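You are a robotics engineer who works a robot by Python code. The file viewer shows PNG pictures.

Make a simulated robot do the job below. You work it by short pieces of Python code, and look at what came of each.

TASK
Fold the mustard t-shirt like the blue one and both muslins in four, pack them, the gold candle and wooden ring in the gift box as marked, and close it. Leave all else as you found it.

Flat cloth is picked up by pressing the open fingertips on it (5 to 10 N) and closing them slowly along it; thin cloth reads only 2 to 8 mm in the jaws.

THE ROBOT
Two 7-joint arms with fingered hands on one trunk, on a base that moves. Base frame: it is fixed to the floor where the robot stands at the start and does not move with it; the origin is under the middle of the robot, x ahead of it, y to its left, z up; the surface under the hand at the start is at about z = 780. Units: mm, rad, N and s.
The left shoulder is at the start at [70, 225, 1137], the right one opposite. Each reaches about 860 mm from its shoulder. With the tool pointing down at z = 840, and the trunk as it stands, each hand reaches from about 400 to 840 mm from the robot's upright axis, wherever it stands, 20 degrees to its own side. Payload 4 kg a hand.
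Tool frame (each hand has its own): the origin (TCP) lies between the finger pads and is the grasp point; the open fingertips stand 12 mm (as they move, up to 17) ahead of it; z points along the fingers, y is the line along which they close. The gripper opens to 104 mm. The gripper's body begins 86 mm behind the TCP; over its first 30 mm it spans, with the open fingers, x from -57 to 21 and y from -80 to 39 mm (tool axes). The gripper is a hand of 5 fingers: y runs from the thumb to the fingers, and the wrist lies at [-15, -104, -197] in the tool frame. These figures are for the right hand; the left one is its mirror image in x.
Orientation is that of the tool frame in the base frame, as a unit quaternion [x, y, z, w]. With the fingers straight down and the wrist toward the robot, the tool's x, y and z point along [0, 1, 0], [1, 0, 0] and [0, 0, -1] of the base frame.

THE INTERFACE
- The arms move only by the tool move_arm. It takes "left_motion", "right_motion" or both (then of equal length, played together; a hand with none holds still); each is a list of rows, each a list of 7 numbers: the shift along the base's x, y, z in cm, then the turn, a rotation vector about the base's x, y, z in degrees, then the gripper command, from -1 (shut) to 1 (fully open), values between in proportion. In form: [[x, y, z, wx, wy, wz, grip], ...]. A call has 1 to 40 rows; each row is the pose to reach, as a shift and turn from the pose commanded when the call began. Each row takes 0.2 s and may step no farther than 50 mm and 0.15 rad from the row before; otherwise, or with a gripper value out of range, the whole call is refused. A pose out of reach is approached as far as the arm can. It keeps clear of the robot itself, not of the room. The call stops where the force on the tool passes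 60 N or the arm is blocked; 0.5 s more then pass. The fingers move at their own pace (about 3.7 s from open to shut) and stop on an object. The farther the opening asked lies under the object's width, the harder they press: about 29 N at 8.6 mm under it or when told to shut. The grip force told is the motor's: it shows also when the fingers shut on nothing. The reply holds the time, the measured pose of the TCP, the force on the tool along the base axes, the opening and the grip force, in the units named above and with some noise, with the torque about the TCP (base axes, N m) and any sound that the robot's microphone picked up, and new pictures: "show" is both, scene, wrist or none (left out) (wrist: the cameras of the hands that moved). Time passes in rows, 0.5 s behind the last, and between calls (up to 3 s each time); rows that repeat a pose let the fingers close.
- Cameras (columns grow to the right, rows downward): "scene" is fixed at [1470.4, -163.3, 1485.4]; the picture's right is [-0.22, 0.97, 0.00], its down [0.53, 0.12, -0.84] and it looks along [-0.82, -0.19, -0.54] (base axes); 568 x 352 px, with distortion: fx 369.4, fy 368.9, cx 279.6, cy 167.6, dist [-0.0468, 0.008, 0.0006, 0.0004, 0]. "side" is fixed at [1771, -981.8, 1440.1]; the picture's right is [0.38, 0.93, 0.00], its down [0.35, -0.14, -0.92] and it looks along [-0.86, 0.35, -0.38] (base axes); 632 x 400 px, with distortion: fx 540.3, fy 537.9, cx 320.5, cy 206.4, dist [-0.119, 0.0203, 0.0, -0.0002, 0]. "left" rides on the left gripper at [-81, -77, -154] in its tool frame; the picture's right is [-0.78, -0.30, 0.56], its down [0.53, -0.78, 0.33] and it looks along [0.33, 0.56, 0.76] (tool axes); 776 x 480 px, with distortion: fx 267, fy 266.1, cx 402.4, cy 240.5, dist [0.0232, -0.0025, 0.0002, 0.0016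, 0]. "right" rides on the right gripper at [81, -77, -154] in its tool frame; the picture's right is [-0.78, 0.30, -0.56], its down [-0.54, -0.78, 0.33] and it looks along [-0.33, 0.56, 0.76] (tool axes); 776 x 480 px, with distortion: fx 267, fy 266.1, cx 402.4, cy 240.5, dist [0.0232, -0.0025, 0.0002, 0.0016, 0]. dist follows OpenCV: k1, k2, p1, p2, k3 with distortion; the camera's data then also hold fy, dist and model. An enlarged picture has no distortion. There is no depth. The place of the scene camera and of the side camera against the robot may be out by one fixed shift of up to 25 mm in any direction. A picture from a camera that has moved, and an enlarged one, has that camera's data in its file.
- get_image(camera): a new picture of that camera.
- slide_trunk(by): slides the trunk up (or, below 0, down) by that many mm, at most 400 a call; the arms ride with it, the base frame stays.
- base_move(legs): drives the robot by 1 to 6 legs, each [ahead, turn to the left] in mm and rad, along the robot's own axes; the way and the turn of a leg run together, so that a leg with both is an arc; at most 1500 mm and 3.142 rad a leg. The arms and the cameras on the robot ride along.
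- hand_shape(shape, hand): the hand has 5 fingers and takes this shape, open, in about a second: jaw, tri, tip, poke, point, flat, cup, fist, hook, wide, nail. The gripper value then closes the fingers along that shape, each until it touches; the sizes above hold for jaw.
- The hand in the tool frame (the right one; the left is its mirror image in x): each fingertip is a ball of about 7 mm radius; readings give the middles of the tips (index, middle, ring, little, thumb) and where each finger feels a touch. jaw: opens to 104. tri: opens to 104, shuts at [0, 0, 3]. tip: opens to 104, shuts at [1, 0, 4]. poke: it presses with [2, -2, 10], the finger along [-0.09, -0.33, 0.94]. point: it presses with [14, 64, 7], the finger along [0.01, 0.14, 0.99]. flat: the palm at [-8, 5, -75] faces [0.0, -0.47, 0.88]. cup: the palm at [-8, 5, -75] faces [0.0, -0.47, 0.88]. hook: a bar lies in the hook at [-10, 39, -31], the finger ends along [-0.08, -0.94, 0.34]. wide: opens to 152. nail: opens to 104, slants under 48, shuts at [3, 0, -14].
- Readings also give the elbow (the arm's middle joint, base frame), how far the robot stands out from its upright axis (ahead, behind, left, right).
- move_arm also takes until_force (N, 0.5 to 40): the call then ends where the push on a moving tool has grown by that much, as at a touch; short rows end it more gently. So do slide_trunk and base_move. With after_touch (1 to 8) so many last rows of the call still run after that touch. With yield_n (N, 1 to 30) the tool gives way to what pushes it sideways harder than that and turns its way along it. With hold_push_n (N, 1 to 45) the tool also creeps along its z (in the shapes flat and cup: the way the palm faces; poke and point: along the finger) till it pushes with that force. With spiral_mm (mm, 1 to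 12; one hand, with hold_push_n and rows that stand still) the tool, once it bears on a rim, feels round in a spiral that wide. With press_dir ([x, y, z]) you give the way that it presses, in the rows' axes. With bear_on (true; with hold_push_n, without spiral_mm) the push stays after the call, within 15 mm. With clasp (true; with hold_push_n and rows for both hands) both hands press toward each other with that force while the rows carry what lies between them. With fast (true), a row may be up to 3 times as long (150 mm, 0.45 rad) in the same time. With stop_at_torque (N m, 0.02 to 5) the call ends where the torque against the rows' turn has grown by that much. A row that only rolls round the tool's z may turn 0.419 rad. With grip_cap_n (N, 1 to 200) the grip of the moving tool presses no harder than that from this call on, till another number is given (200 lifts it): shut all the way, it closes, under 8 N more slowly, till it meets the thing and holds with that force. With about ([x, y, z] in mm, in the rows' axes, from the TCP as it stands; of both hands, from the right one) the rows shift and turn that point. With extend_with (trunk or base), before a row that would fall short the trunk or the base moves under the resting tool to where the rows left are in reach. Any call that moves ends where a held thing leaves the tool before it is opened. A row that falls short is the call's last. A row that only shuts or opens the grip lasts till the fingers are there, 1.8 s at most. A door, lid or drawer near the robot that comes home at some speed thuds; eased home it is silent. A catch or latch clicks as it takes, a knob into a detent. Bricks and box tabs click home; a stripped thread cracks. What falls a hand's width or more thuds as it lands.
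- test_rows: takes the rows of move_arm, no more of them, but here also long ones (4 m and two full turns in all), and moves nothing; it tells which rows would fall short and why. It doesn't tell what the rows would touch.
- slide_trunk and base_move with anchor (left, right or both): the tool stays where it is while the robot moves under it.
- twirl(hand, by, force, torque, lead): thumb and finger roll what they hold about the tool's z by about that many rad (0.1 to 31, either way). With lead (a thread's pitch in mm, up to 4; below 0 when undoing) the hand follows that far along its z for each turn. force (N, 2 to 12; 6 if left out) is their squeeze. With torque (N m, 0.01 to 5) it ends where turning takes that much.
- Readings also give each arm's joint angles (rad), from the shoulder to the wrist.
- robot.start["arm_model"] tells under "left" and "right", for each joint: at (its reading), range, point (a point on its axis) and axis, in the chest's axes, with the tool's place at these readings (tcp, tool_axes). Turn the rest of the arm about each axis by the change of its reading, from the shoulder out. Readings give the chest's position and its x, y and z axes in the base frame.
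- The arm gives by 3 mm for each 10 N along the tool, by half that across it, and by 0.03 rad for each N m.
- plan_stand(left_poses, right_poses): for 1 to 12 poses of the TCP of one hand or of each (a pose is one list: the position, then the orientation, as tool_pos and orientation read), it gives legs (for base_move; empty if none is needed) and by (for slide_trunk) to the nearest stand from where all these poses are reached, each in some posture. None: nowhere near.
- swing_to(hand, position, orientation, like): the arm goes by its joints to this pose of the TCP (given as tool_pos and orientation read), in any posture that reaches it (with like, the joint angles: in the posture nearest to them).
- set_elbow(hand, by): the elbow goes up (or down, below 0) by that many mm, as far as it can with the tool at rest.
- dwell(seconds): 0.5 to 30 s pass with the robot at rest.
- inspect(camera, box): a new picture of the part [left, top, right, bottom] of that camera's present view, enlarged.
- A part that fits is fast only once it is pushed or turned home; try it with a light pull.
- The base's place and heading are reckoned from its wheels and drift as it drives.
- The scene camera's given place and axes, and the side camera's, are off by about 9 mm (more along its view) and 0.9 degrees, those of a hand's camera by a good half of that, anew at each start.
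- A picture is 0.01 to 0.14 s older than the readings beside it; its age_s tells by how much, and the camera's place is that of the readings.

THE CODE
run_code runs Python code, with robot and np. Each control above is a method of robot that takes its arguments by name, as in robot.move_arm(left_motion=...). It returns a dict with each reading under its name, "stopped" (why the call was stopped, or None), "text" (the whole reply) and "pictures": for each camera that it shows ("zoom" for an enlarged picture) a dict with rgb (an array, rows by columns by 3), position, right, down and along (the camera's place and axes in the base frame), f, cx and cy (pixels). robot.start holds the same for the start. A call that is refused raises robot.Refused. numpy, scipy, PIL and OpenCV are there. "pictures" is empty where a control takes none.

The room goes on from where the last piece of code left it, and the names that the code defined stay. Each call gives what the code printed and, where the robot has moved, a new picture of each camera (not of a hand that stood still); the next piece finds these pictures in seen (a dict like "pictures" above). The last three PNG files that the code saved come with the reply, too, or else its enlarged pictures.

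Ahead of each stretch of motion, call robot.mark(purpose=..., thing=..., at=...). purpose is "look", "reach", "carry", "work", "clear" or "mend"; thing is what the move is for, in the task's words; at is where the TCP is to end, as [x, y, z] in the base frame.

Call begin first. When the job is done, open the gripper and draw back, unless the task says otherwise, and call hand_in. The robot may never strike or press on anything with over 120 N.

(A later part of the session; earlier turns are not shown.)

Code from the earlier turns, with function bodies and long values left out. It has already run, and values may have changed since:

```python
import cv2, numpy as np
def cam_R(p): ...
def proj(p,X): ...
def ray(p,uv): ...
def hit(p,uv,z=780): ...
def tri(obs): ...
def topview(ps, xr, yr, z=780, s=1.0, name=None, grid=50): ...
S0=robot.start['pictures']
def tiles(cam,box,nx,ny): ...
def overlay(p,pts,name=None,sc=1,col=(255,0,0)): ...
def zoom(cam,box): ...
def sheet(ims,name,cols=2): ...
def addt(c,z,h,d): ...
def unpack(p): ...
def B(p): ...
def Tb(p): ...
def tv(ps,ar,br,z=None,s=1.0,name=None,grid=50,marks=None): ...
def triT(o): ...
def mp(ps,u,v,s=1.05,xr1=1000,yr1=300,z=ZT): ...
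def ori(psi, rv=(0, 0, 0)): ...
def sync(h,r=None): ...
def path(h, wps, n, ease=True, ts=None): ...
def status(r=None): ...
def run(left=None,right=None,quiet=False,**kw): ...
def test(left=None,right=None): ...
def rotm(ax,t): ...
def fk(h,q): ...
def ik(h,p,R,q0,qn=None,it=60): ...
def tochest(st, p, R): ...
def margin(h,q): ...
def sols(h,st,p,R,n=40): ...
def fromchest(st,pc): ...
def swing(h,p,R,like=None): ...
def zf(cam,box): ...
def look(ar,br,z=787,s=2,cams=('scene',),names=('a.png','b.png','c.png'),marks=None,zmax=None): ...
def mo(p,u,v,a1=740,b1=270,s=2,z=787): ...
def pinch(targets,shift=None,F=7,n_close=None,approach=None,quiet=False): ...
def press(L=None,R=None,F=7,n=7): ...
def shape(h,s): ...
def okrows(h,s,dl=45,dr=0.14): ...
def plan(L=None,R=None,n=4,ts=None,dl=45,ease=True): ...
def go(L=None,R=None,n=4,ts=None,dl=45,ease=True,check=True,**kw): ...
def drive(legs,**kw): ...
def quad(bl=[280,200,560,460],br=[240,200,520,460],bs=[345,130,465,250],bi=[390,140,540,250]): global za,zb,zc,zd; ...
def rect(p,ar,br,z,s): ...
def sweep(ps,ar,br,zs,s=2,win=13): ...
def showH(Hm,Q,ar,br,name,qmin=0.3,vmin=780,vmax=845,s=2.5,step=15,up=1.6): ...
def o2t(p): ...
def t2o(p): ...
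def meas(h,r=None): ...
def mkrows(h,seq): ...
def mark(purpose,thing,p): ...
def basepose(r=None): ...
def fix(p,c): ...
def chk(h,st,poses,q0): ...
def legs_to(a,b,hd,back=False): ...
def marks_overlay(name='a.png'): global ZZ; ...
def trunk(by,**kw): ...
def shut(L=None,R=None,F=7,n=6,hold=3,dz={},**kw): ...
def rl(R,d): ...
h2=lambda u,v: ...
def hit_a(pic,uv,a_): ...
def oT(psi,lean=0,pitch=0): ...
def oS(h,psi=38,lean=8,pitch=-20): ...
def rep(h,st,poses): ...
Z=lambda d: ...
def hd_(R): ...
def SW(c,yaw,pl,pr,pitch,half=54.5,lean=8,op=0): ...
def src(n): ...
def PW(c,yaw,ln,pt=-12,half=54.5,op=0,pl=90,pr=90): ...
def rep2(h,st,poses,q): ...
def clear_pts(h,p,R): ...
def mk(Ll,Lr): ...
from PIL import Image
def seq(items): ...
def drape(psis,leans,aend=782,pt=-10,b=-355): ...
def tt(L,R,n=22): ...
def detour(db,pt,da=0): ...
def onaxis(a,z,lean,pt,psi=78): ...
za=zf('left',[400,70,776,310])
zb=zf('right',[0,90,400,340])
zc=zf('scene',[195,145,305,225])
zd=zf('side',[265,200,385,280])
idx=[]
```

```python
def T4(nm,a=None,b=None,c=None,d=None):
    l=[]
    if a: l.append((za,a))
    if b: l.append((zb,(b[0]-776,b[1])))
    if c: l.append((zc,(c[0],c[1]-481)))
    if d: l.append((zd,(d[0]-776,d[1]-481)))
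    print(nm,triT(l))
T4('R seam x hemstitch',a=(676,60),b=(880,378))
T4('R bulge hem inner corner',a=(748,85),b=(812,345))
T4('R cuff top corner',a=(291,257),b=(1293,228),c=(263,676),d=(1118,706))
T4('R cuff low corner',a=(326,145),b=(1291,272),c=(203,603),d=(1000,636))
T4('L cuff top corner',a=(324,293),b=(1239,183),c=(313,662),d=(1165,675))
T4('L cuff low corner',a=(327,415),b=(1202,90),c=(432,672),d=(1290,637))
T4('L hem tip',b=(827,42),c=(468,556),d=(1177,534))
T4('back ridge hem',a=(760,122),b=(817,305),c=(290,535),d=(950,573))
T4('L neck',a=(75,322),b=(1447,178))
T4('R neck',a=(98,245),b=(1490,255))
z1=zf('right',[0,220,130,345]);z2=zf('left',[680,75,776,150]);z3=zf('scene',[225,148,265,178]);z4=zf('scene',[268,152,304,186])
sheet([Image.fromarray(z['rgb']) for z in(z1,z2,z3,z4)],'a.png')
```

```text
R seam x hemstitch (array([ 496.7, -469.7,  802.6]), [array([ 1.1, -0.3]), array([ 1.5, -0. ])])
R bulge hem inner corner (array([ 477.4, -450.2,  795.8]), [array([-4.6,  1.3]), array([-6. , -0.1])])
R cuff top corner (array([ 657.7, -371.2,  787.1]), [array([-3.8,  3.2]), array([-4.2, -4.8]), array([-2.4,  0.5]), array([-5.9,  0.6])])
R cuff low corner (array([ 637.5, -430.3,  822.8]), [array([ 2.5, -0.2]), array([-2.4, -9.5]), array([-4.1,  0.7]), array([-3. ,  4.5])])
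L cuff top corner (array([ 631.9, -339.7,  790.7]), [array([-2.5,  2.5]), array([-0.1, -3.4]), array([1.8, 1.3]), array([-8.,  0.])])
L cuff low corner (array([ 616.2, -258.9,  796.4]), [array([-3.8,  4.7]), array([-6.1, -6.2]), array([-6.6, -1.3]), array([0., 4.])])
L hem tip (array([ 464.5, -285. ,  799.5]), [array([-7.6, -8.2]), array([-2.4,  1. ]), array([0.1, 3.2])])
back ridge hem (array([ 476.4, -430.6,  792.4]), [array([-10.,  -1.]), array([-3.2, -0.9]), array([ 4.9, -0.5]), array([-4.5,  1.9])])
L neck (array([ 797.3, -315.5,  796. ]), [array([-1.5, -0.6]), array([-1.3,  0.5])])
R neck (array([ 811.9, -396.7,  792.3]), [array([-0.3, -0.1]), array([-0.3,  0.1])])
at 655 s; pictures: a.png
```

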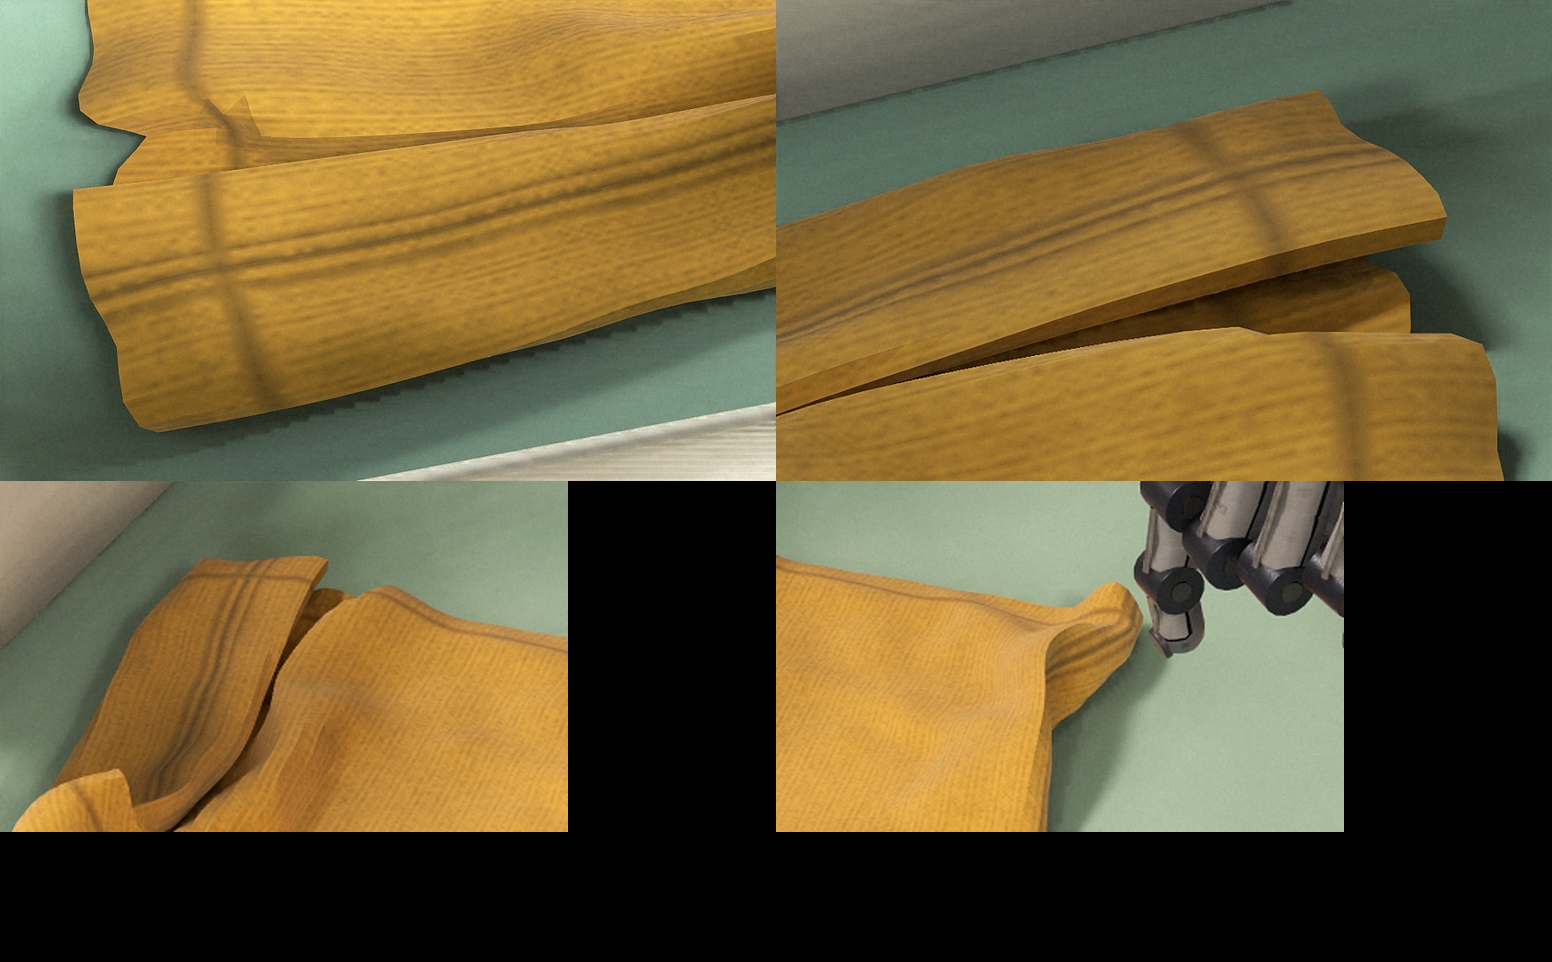

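```python
BL=oS('left',80,2,-3)
mark('reach','mustard t-shirt',(649,-328,797))
r=go([((655,-275,885),oS('left',72,3,-7),34),((649,-327,830),BL,30),((649,-328,797.5),BL,30)],
     [((672,-535,915),oS('right',58,4,-12),40),((674,-510,898),oS('right',66,3,-8),36),((675,-500,890),oS('right',70,2,-6),34)],n=12,ts=[5,9,12])
quad([330,230,490,340],[150,130,400,300],[215,150,305,220],[280,205,380,275])
```

```text
t 658.1 stopped: None
left [ 649.2 -328.   797.9] y [ 0.18 -0.98  0.05] z [-0.02 -0.05 -1.  ] F [-0.5  0.   0. ] open 29.8 grip 0.0 err [ 0.2 -0.   0.4] elb [ 465.   22. 1078.]
right [ 674.9 -499.7  889.4] y [0.34 0.94 0.11] z [ 0.    0.11 -0.99] F [0.5 2.2 1.8] open 37.1 grip 0.1 err [-0.1  0.3 -0.6] elb [ 369. -748. 1049.]
at 658 s; pictures: scene, right, left, side, a.png
```

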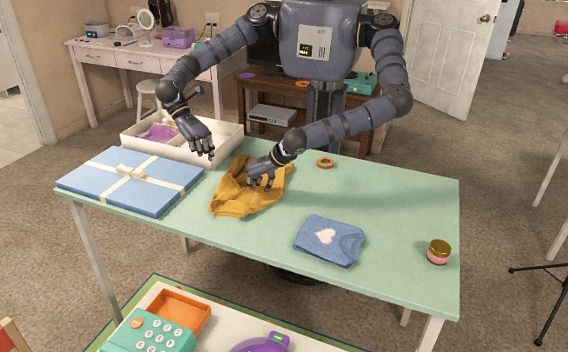

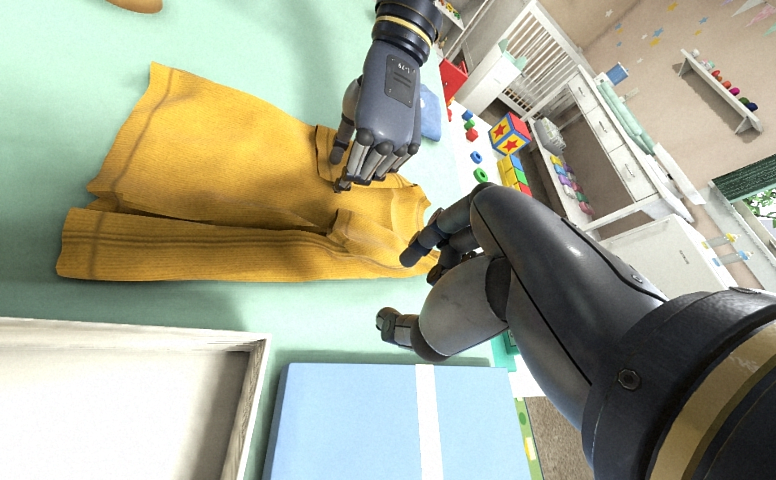

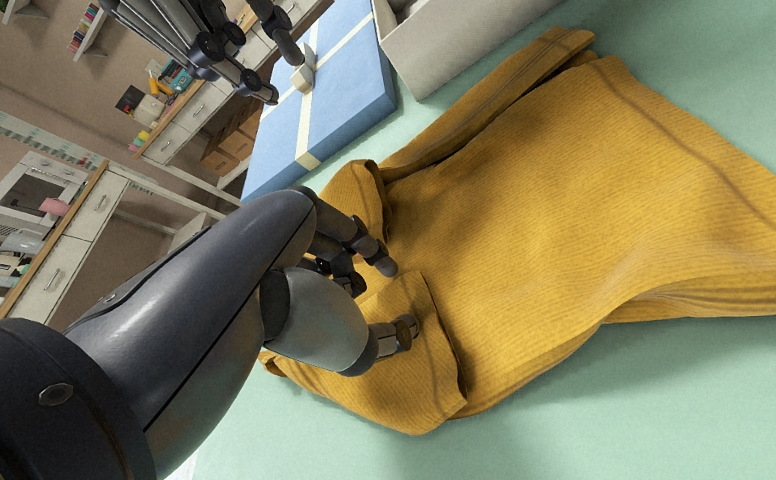

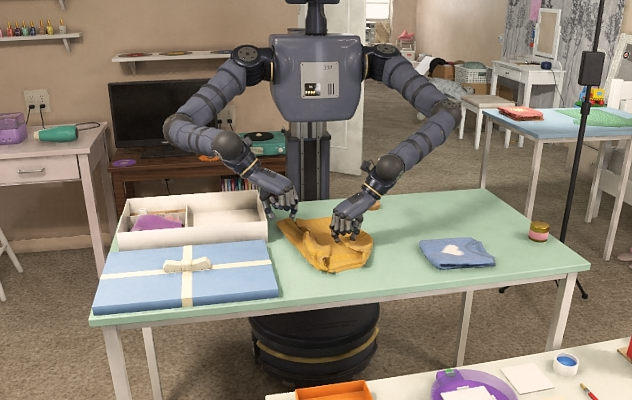

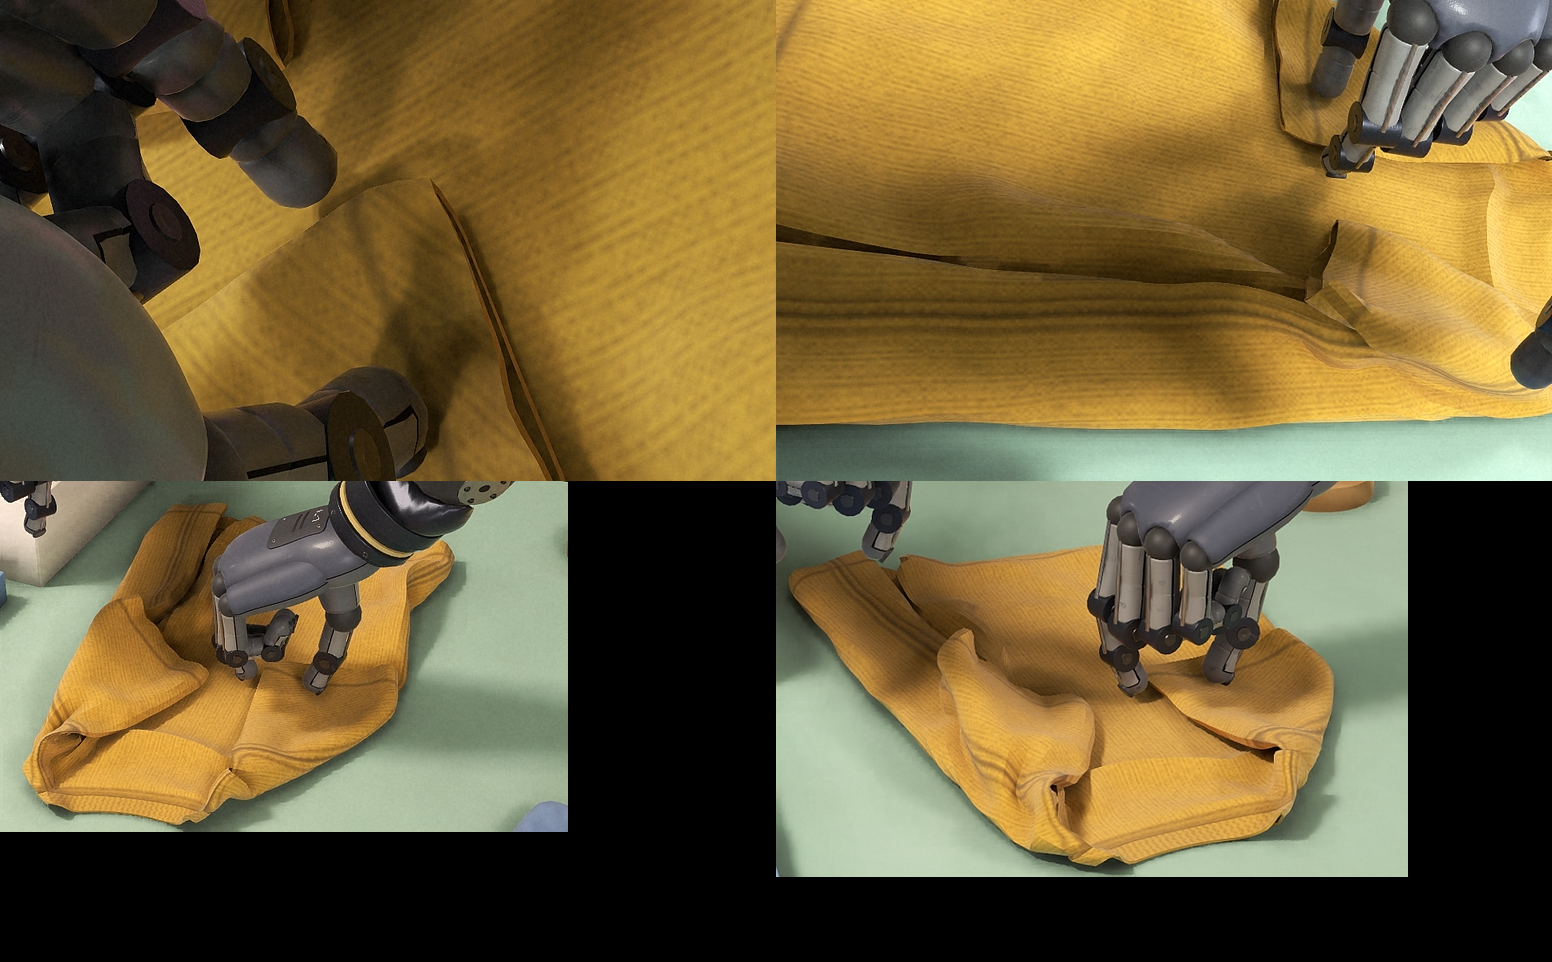

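```python
mark('work','mustard t-shirt',(655,-322,835))
p=np.array([650,-333,796.])
r=go([(p,BL,8),(p,BL,0),(p,BL,0),(p+[1,2,12],BL,0),((655,-322,835),BL,0)],None,n=14,ts=[5,7,9,11,14],ease=False,grip_cap_n=14)
quad([330,230,490,340],[250,110,450,240],[215,150,305,220],[280,205,380,275])
```

```text
t 661.3 stopped: None
left [ 655.1 -321.6  835.3] y [ 0.18 -0.98  0.05] z [-0.02 -0.06 -1.  ] F [ 0.6 -0.2 -1.5] open 7.4 grip 13.5 err [0.1 0.4 0.3] elb [ 467.   32. 1095.]
right [ 674.9 -499.6  889.4] y [0.34 0.94 0.11] z [ 0.    0.11 -0.99] F [0.4 2.2 1.7] open 37.1 grip 0.0 err [-0.1  0.4 -0.6] elb [ 369. -748. 1049.]
at 662 s; pictures: scene, left, side, a.png
```

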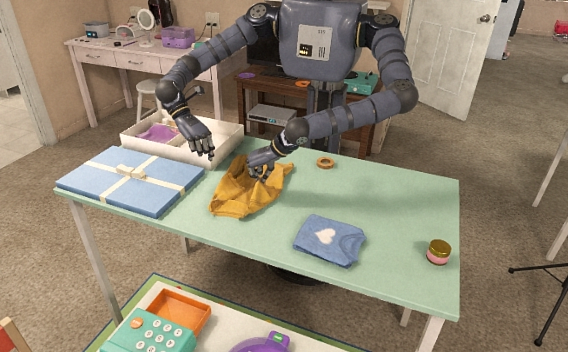

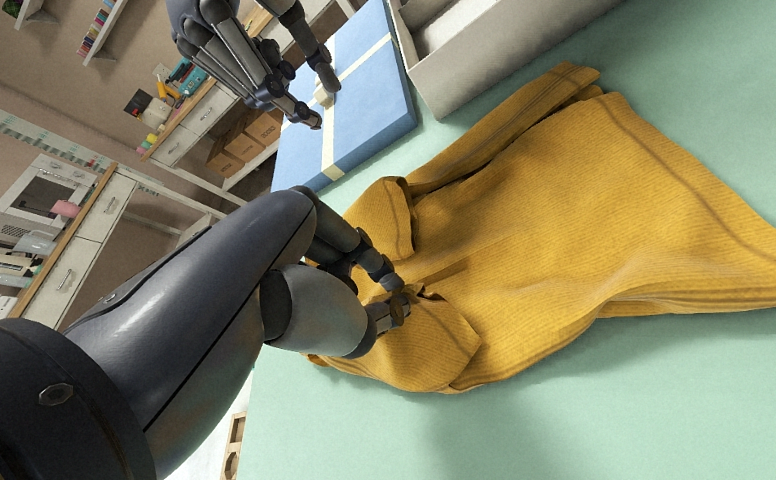

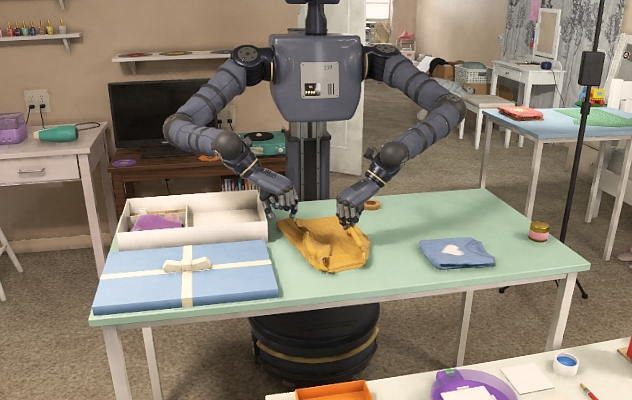

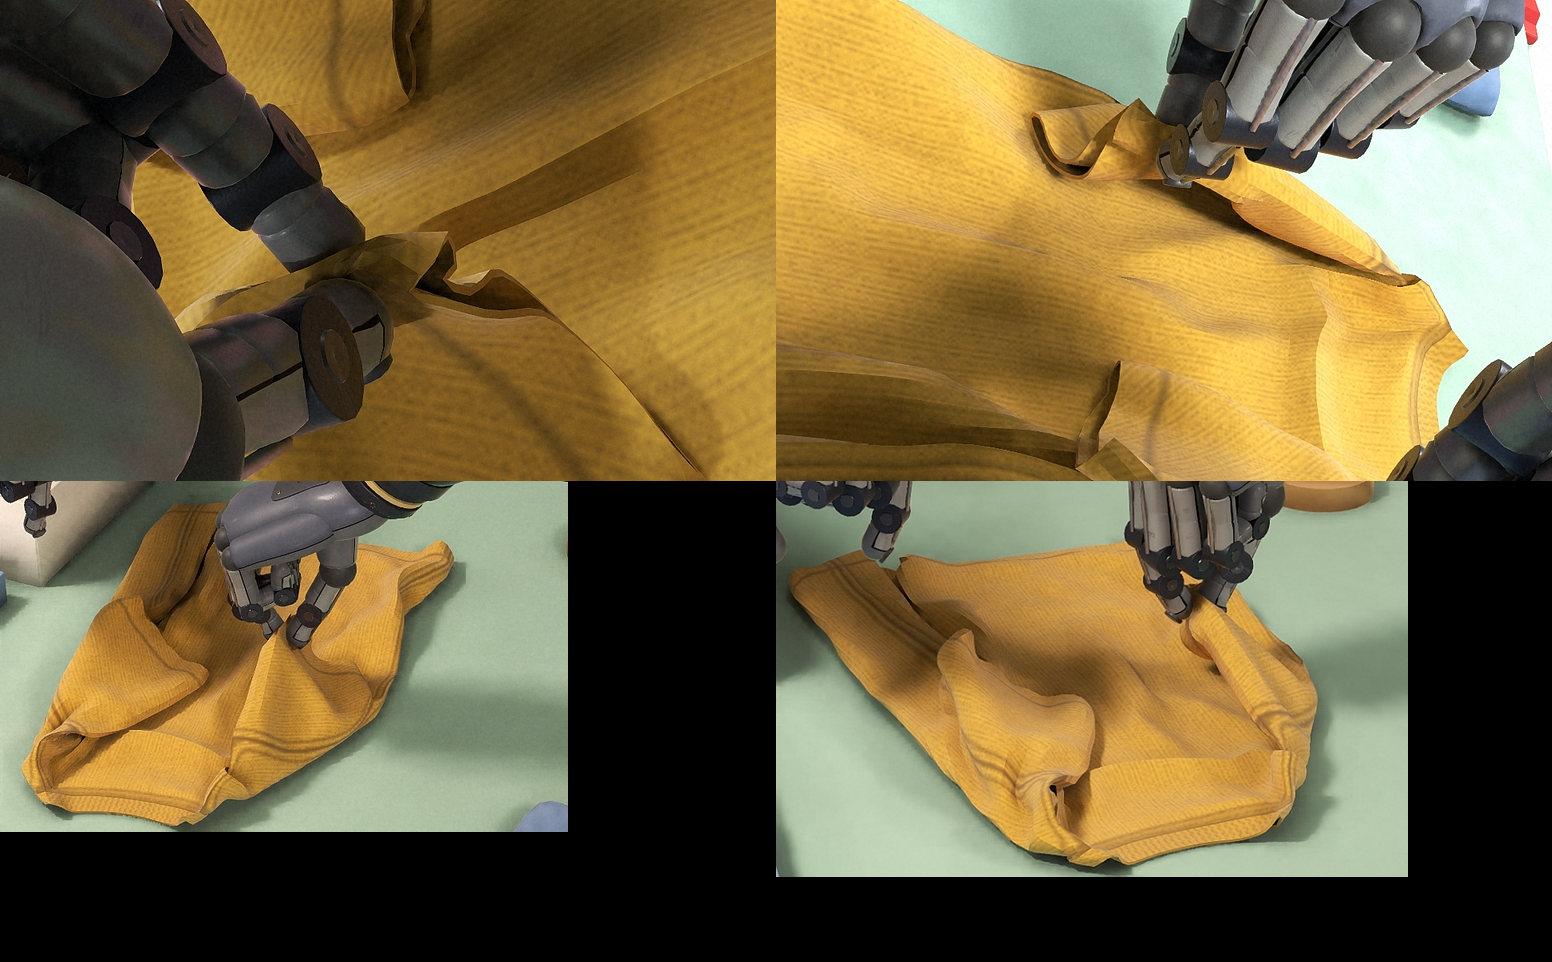

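```python
BR=oS('right',72,2,-3)
mark('reach','mustard t-shirt',(672,-385,797.5))
r=go([((672,-280,866),BL,0),((690,-232,862),oS('left',84,2,2),0),((696,-215,852),oS('left',86,2,4),0)],
     [((675,-445,880),oS('right',71,2,-5),32),((673,-387,836),BR,30),((672,-385,797.5),BR,30)],n=11,ts=[4,8,11])
quad([250,150,490,340],[310,220,470,330],[215,150,305,220],[280,205,380,275])
```

```text
t 664.4 stopped: None
left [ 696.6 -214.6  852.5] y [ 0.07 -0.99 -0.07] z [-0.04  0.07 -1.  ] F [ 0.1 -0.2 -1.2] open 7.4 grip 14.0 err [0.6 0.4 0.5] elb [ 463.   55. 1114.]
right [ 672.  -384.7  797.1] y [0.3  0.95 0.05] z [-0.02  0.06 -1.  ] F [1.  2.4 0.9] open 30.6 grip 0.0 err [-0.   0.3 -0.4] elb [ 400. -672. 1009.]
at 665 s; pictures: scene, right, left, side, a.png
```

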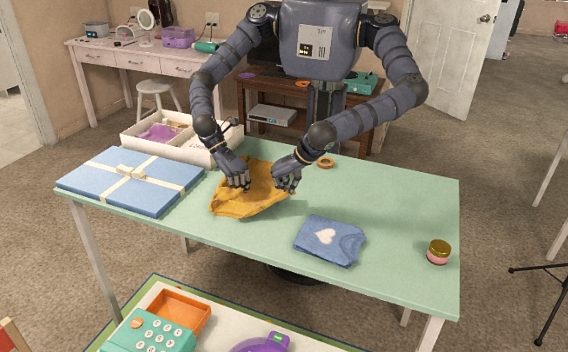

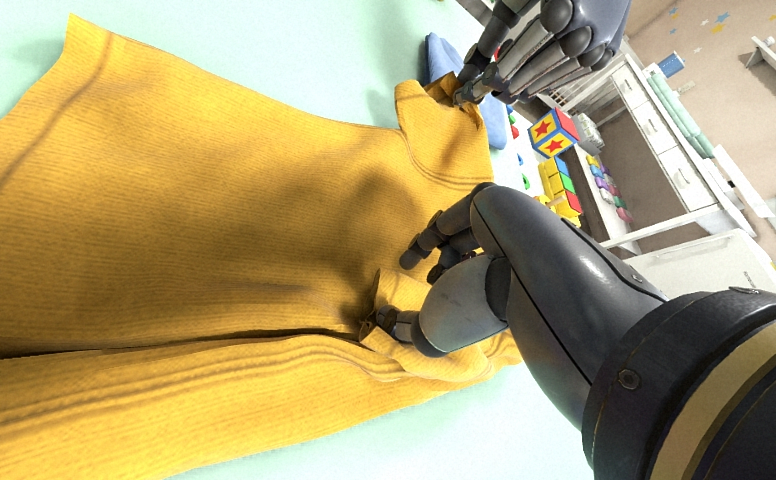

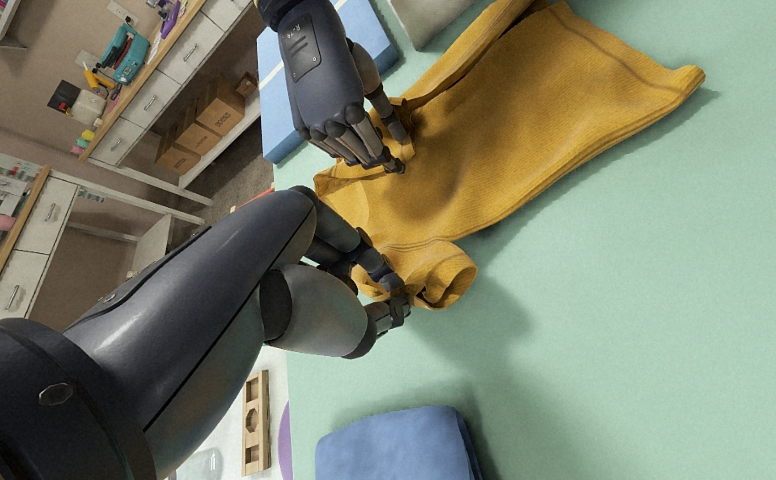

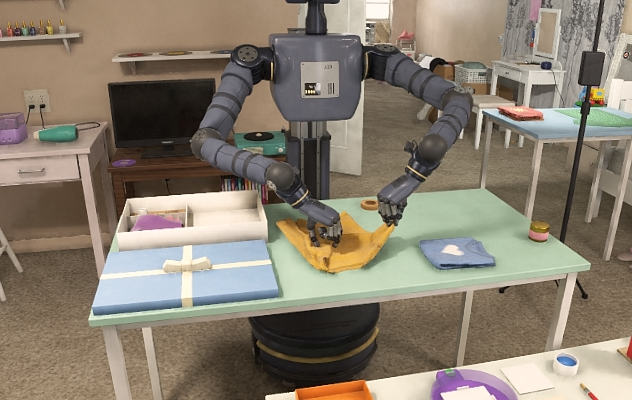

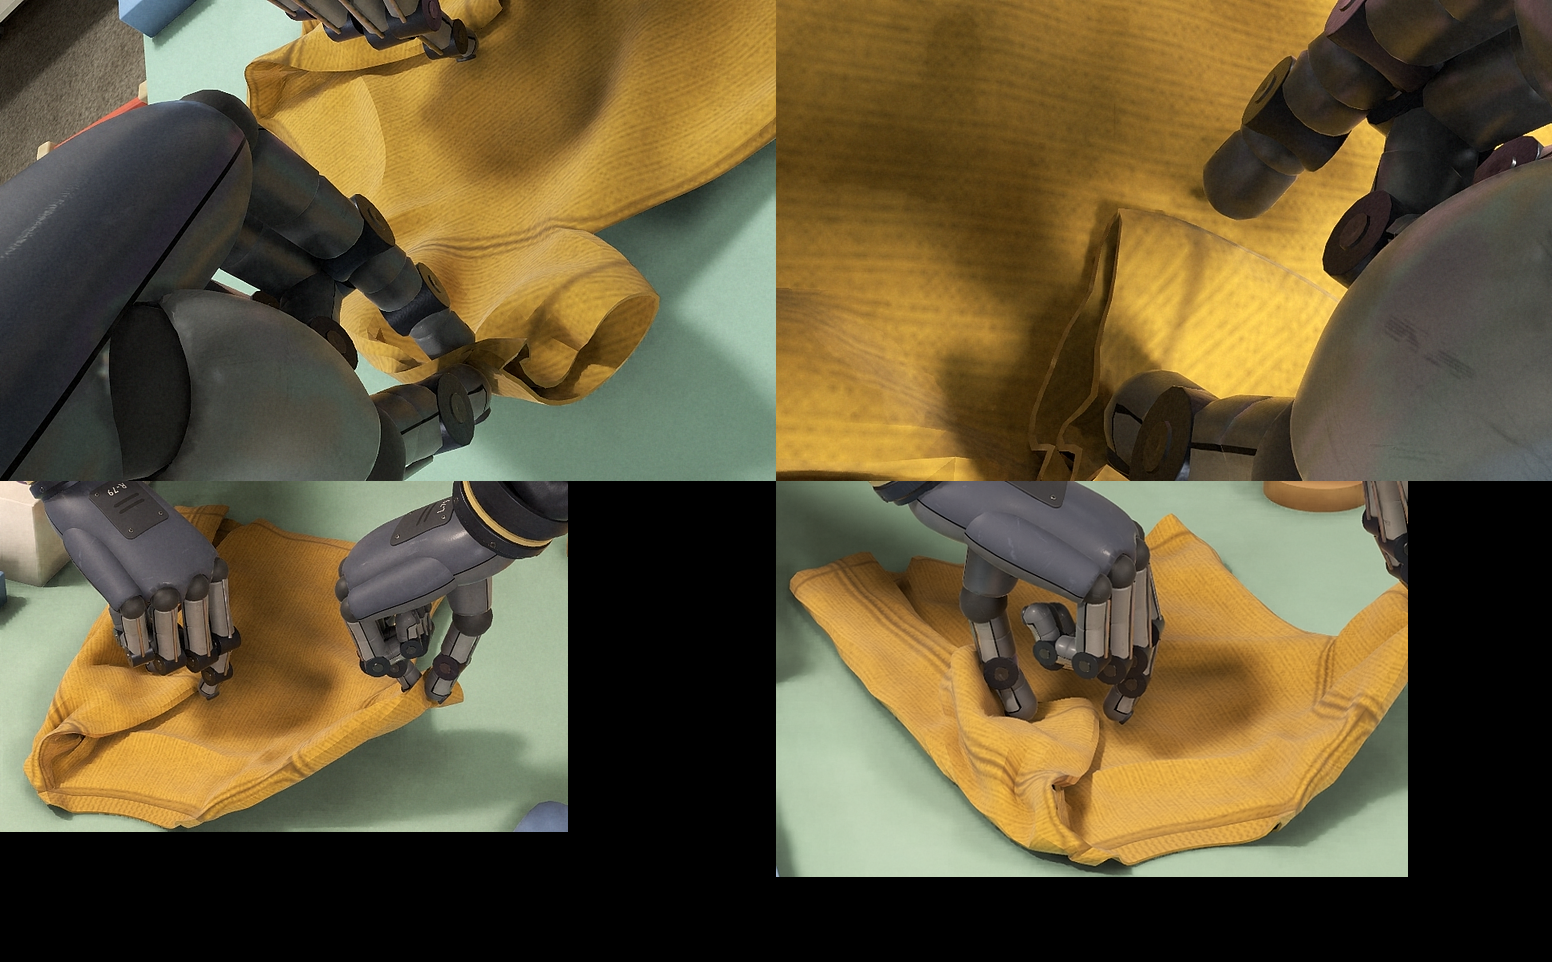

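```python
mark('work','mustard t-shirt',(678,-392,838))
p=np.array([674,-378,796.5])
r=go(None,[(p,BR,8),(p,BR,0),(p,BR,0),(p+[1,-2,12],BR,0),((678,-392,838),BR,0)],n=14,ts=[5,7,9,11,14],ease=False,grip_cap_n=14)
quad([330,100,490,210],[310,220,470,330],[215,150,305,220],[280,205,380,275])
```

```text
t 668.2 stopped: None
left [ 696.5 -214.4  852.3] y [ 0.07 -0.99 -0.07] z [-0.04  0.07 -1.  ] F [ 0.2 -0.1 -1.1] open 7.4 grip 13.8 err [0.5 0.6 0.3] elb [ 463.   55. 1114.]
right [ 678.3 -392.2  837.3] y [0.3  0.95 0.05] z [-0.02  0.06 -1.  ] F [-1.6  3.9  0.6] open 6.1 grip 14.1 err [ 0.3 -0.2 -0.7] elb [ 406. -680. 1024.]
at 669 s; pictures: scene, right, side, a.png
```

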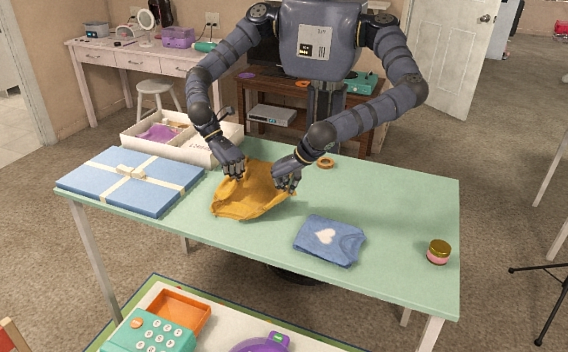

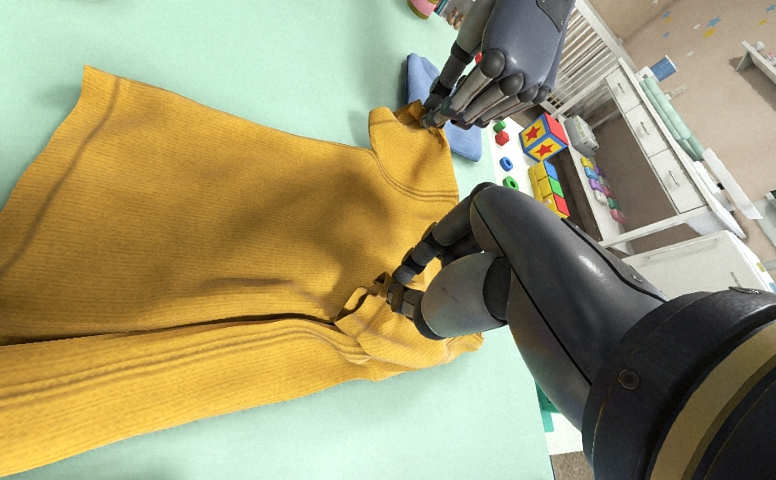

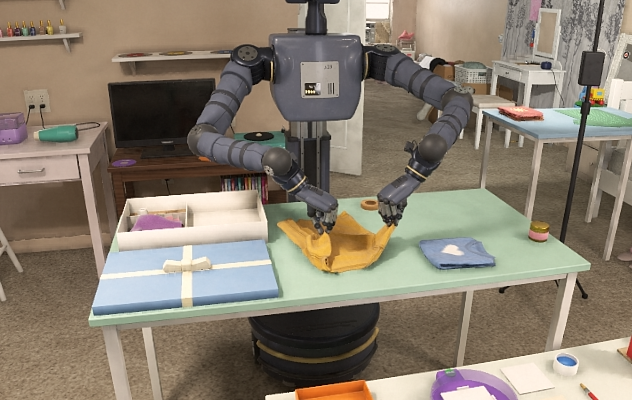

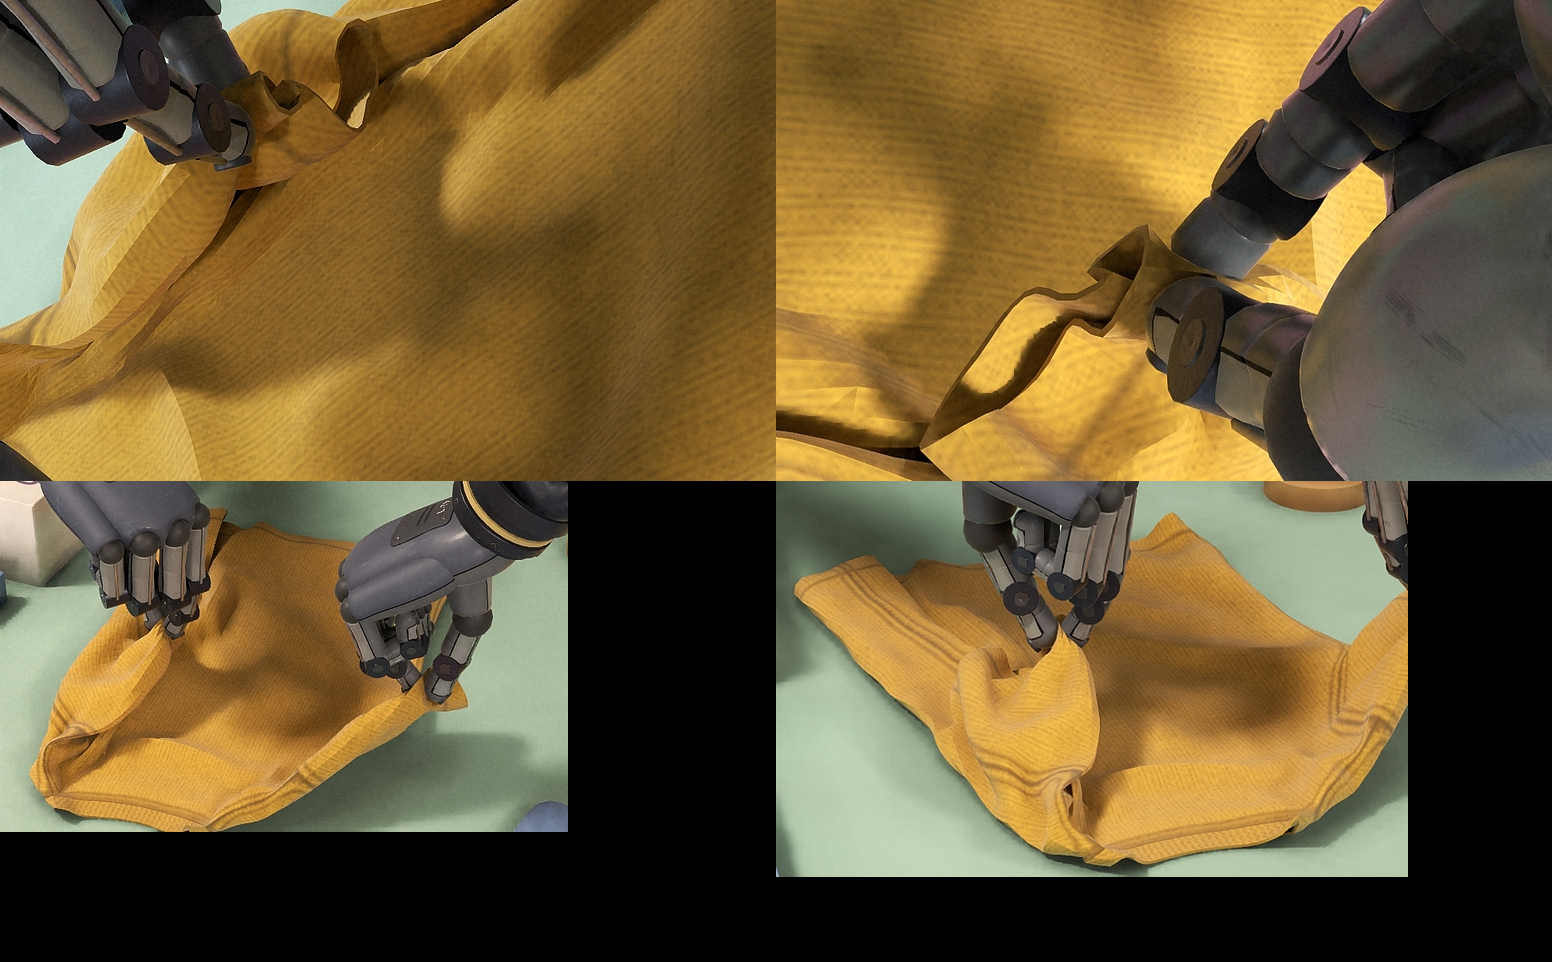

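```python
mark('work','mustard t-shirt',(720,-552,834))
r=go([((700,-208,850),None,0),((712,-186,838),None,0),((720,-171,830),oS('left',88,2,8),0)],
     [((694,-445,874),oS('right',78,2,0),0),((710,-510,864),oS('right',84,2,4),0),((720,-552,834),oS('right',88,2,8),0)],n=12,ts=[4,8,12])
_=look((420,860),(-600,-130),z=788,s=1.8,cams=('scene','side'),names=('b.png','c.png'))
```

```text
t 671.4 stopped: None
left [ 720.4 -170.5  830.2] y [ 0.03 -0.99 -0.14] z [-0.04  0.14 -0.99] F [-1.5 -0.3 -1.1] open 7.4 grip 14.4 err [0.4 0.5 0.2] elb [ 468.   41. 1108.]
right [ 719.7 -551.4  833.6] y [ 0.03  0.99 -0.14] z [-0.04 -0.14 -0.99] F [1.8 1.2 1.8] open 6.1 grip 13.8 err [-0.3  0.6 -0.4] elb [ 434. -680. 1068.]
at 672 s; pictures: scene, right, left, side, b.png, c.png
```

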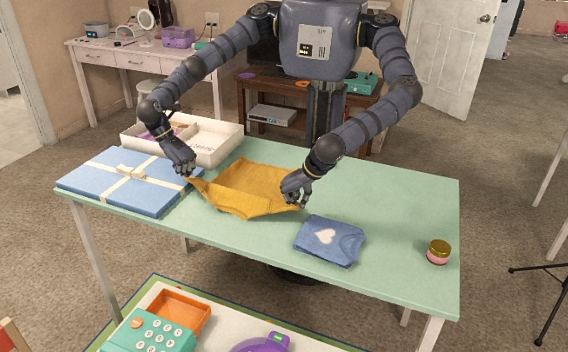

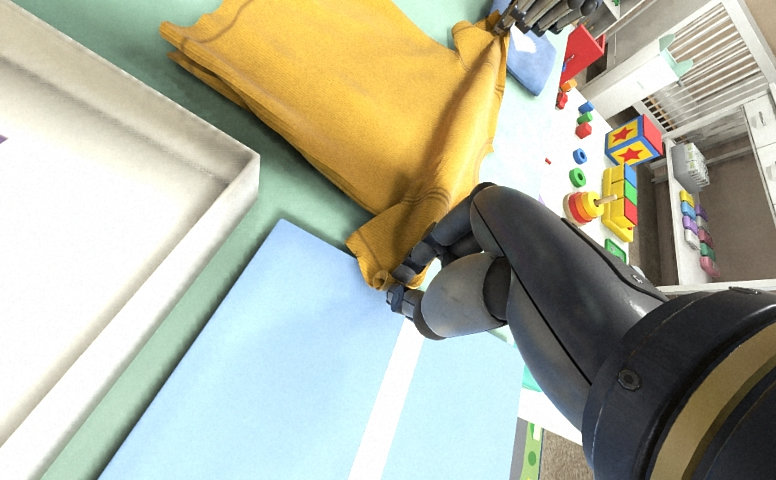

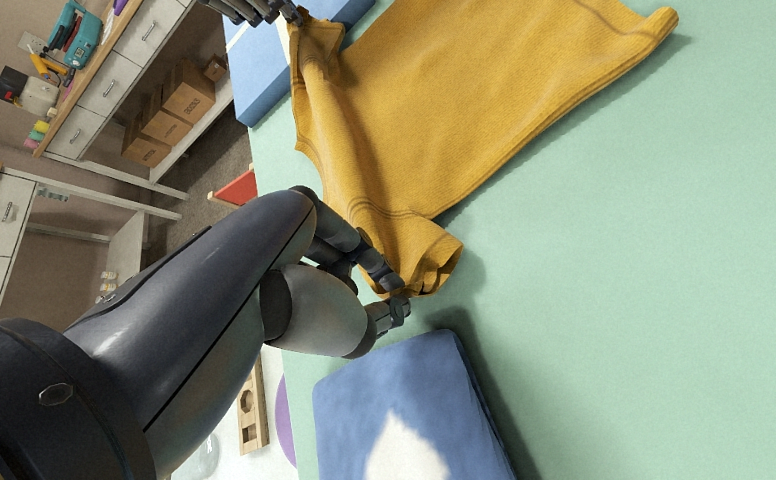

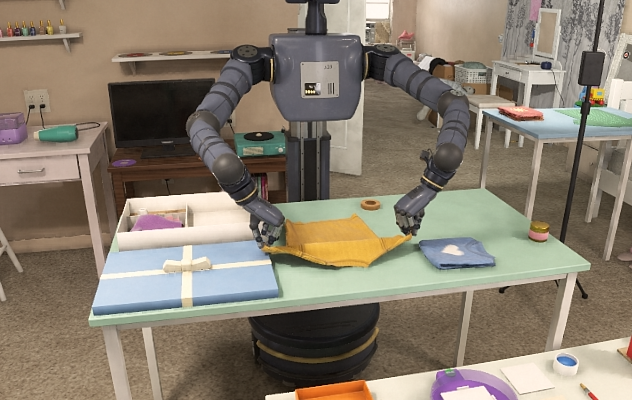

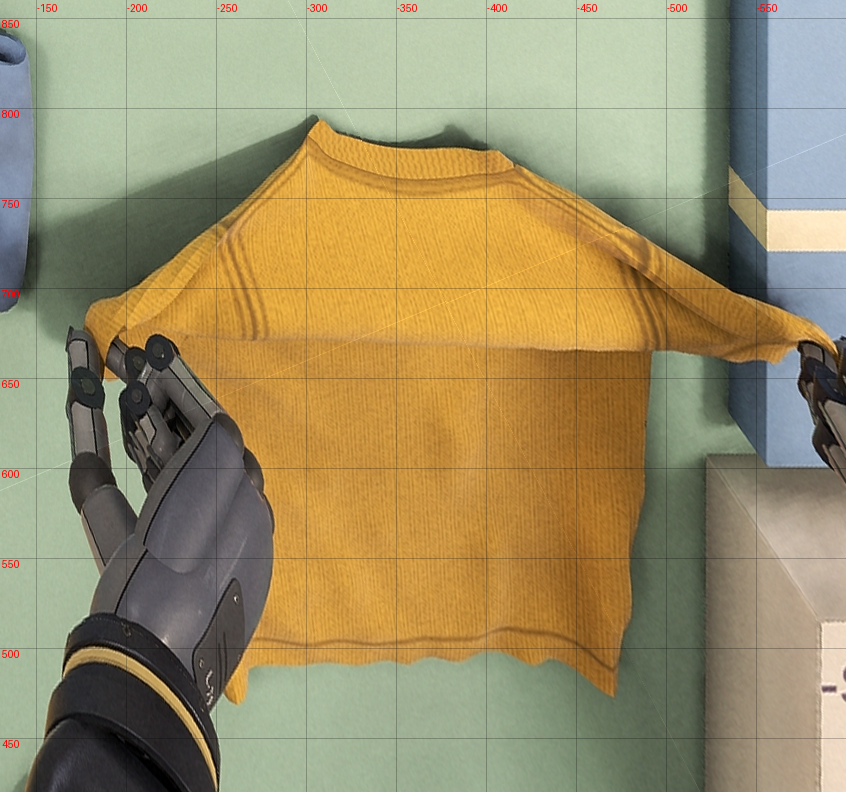

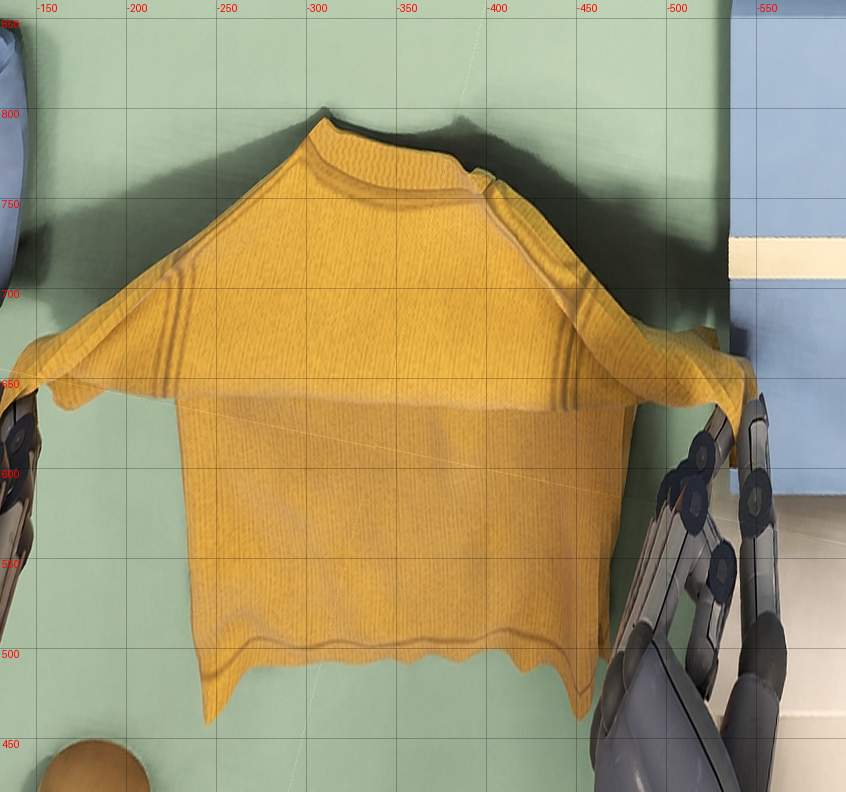

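```python
mark('work','mustard t-shirt',(733,-320,806))
r=go([((724,-173,820),oS('left',88,2,4),0),((729,-174,814),oS('left',88,2,0),0),((731,-175,813),oS('left',88,2,-4),0),((732,-175,813),oS('left',88,2,-5),0),((732,-175,813),None,0)],
     [((725,-522,862),oS('right',82,2,6),0),((730,-462,896),oS('right',70,2,3),0),((733,-395,890),oS('right',56,2,0),0),((733,-343,850),oS('right',44,2,0),0),((733,-321,810),oS('right',36,2,2),0)],n=18,ts=[3,7,11,15,18])
_=look((420,860),(-540,-130),z=792,s=1.8,cams=('scene','side'),names=('b.png','c.png'))
quad([250,60,560,260],[150,180,470,400],[205,150,305,220],[270,205,390,280])
```

```text
t 675.9 stopped: None
left [ 732.4 -174.7  813. ] y [ 0.03 -1.    0.08] z [-0.03 -0.09 -1.  ] F [-0.5 -0.2 -1. ] open 7.4 grip 13.6 err [0.4 0.3 0. ] elb [ 462.   33. 1081.]
right [ 732.8 -320.4  809.9] y [ 0.8   0.59 -0.03] z [-0.05  0.01 -1.  ] F [0.2 4.  1.4] open 6.1 grip 13.7 err [-0.2  0.6 -0.1] elb [ 437. -605. 1020.]
at 678 s; pictures: scene, right, left, side, b.png, c.png, a.png
```

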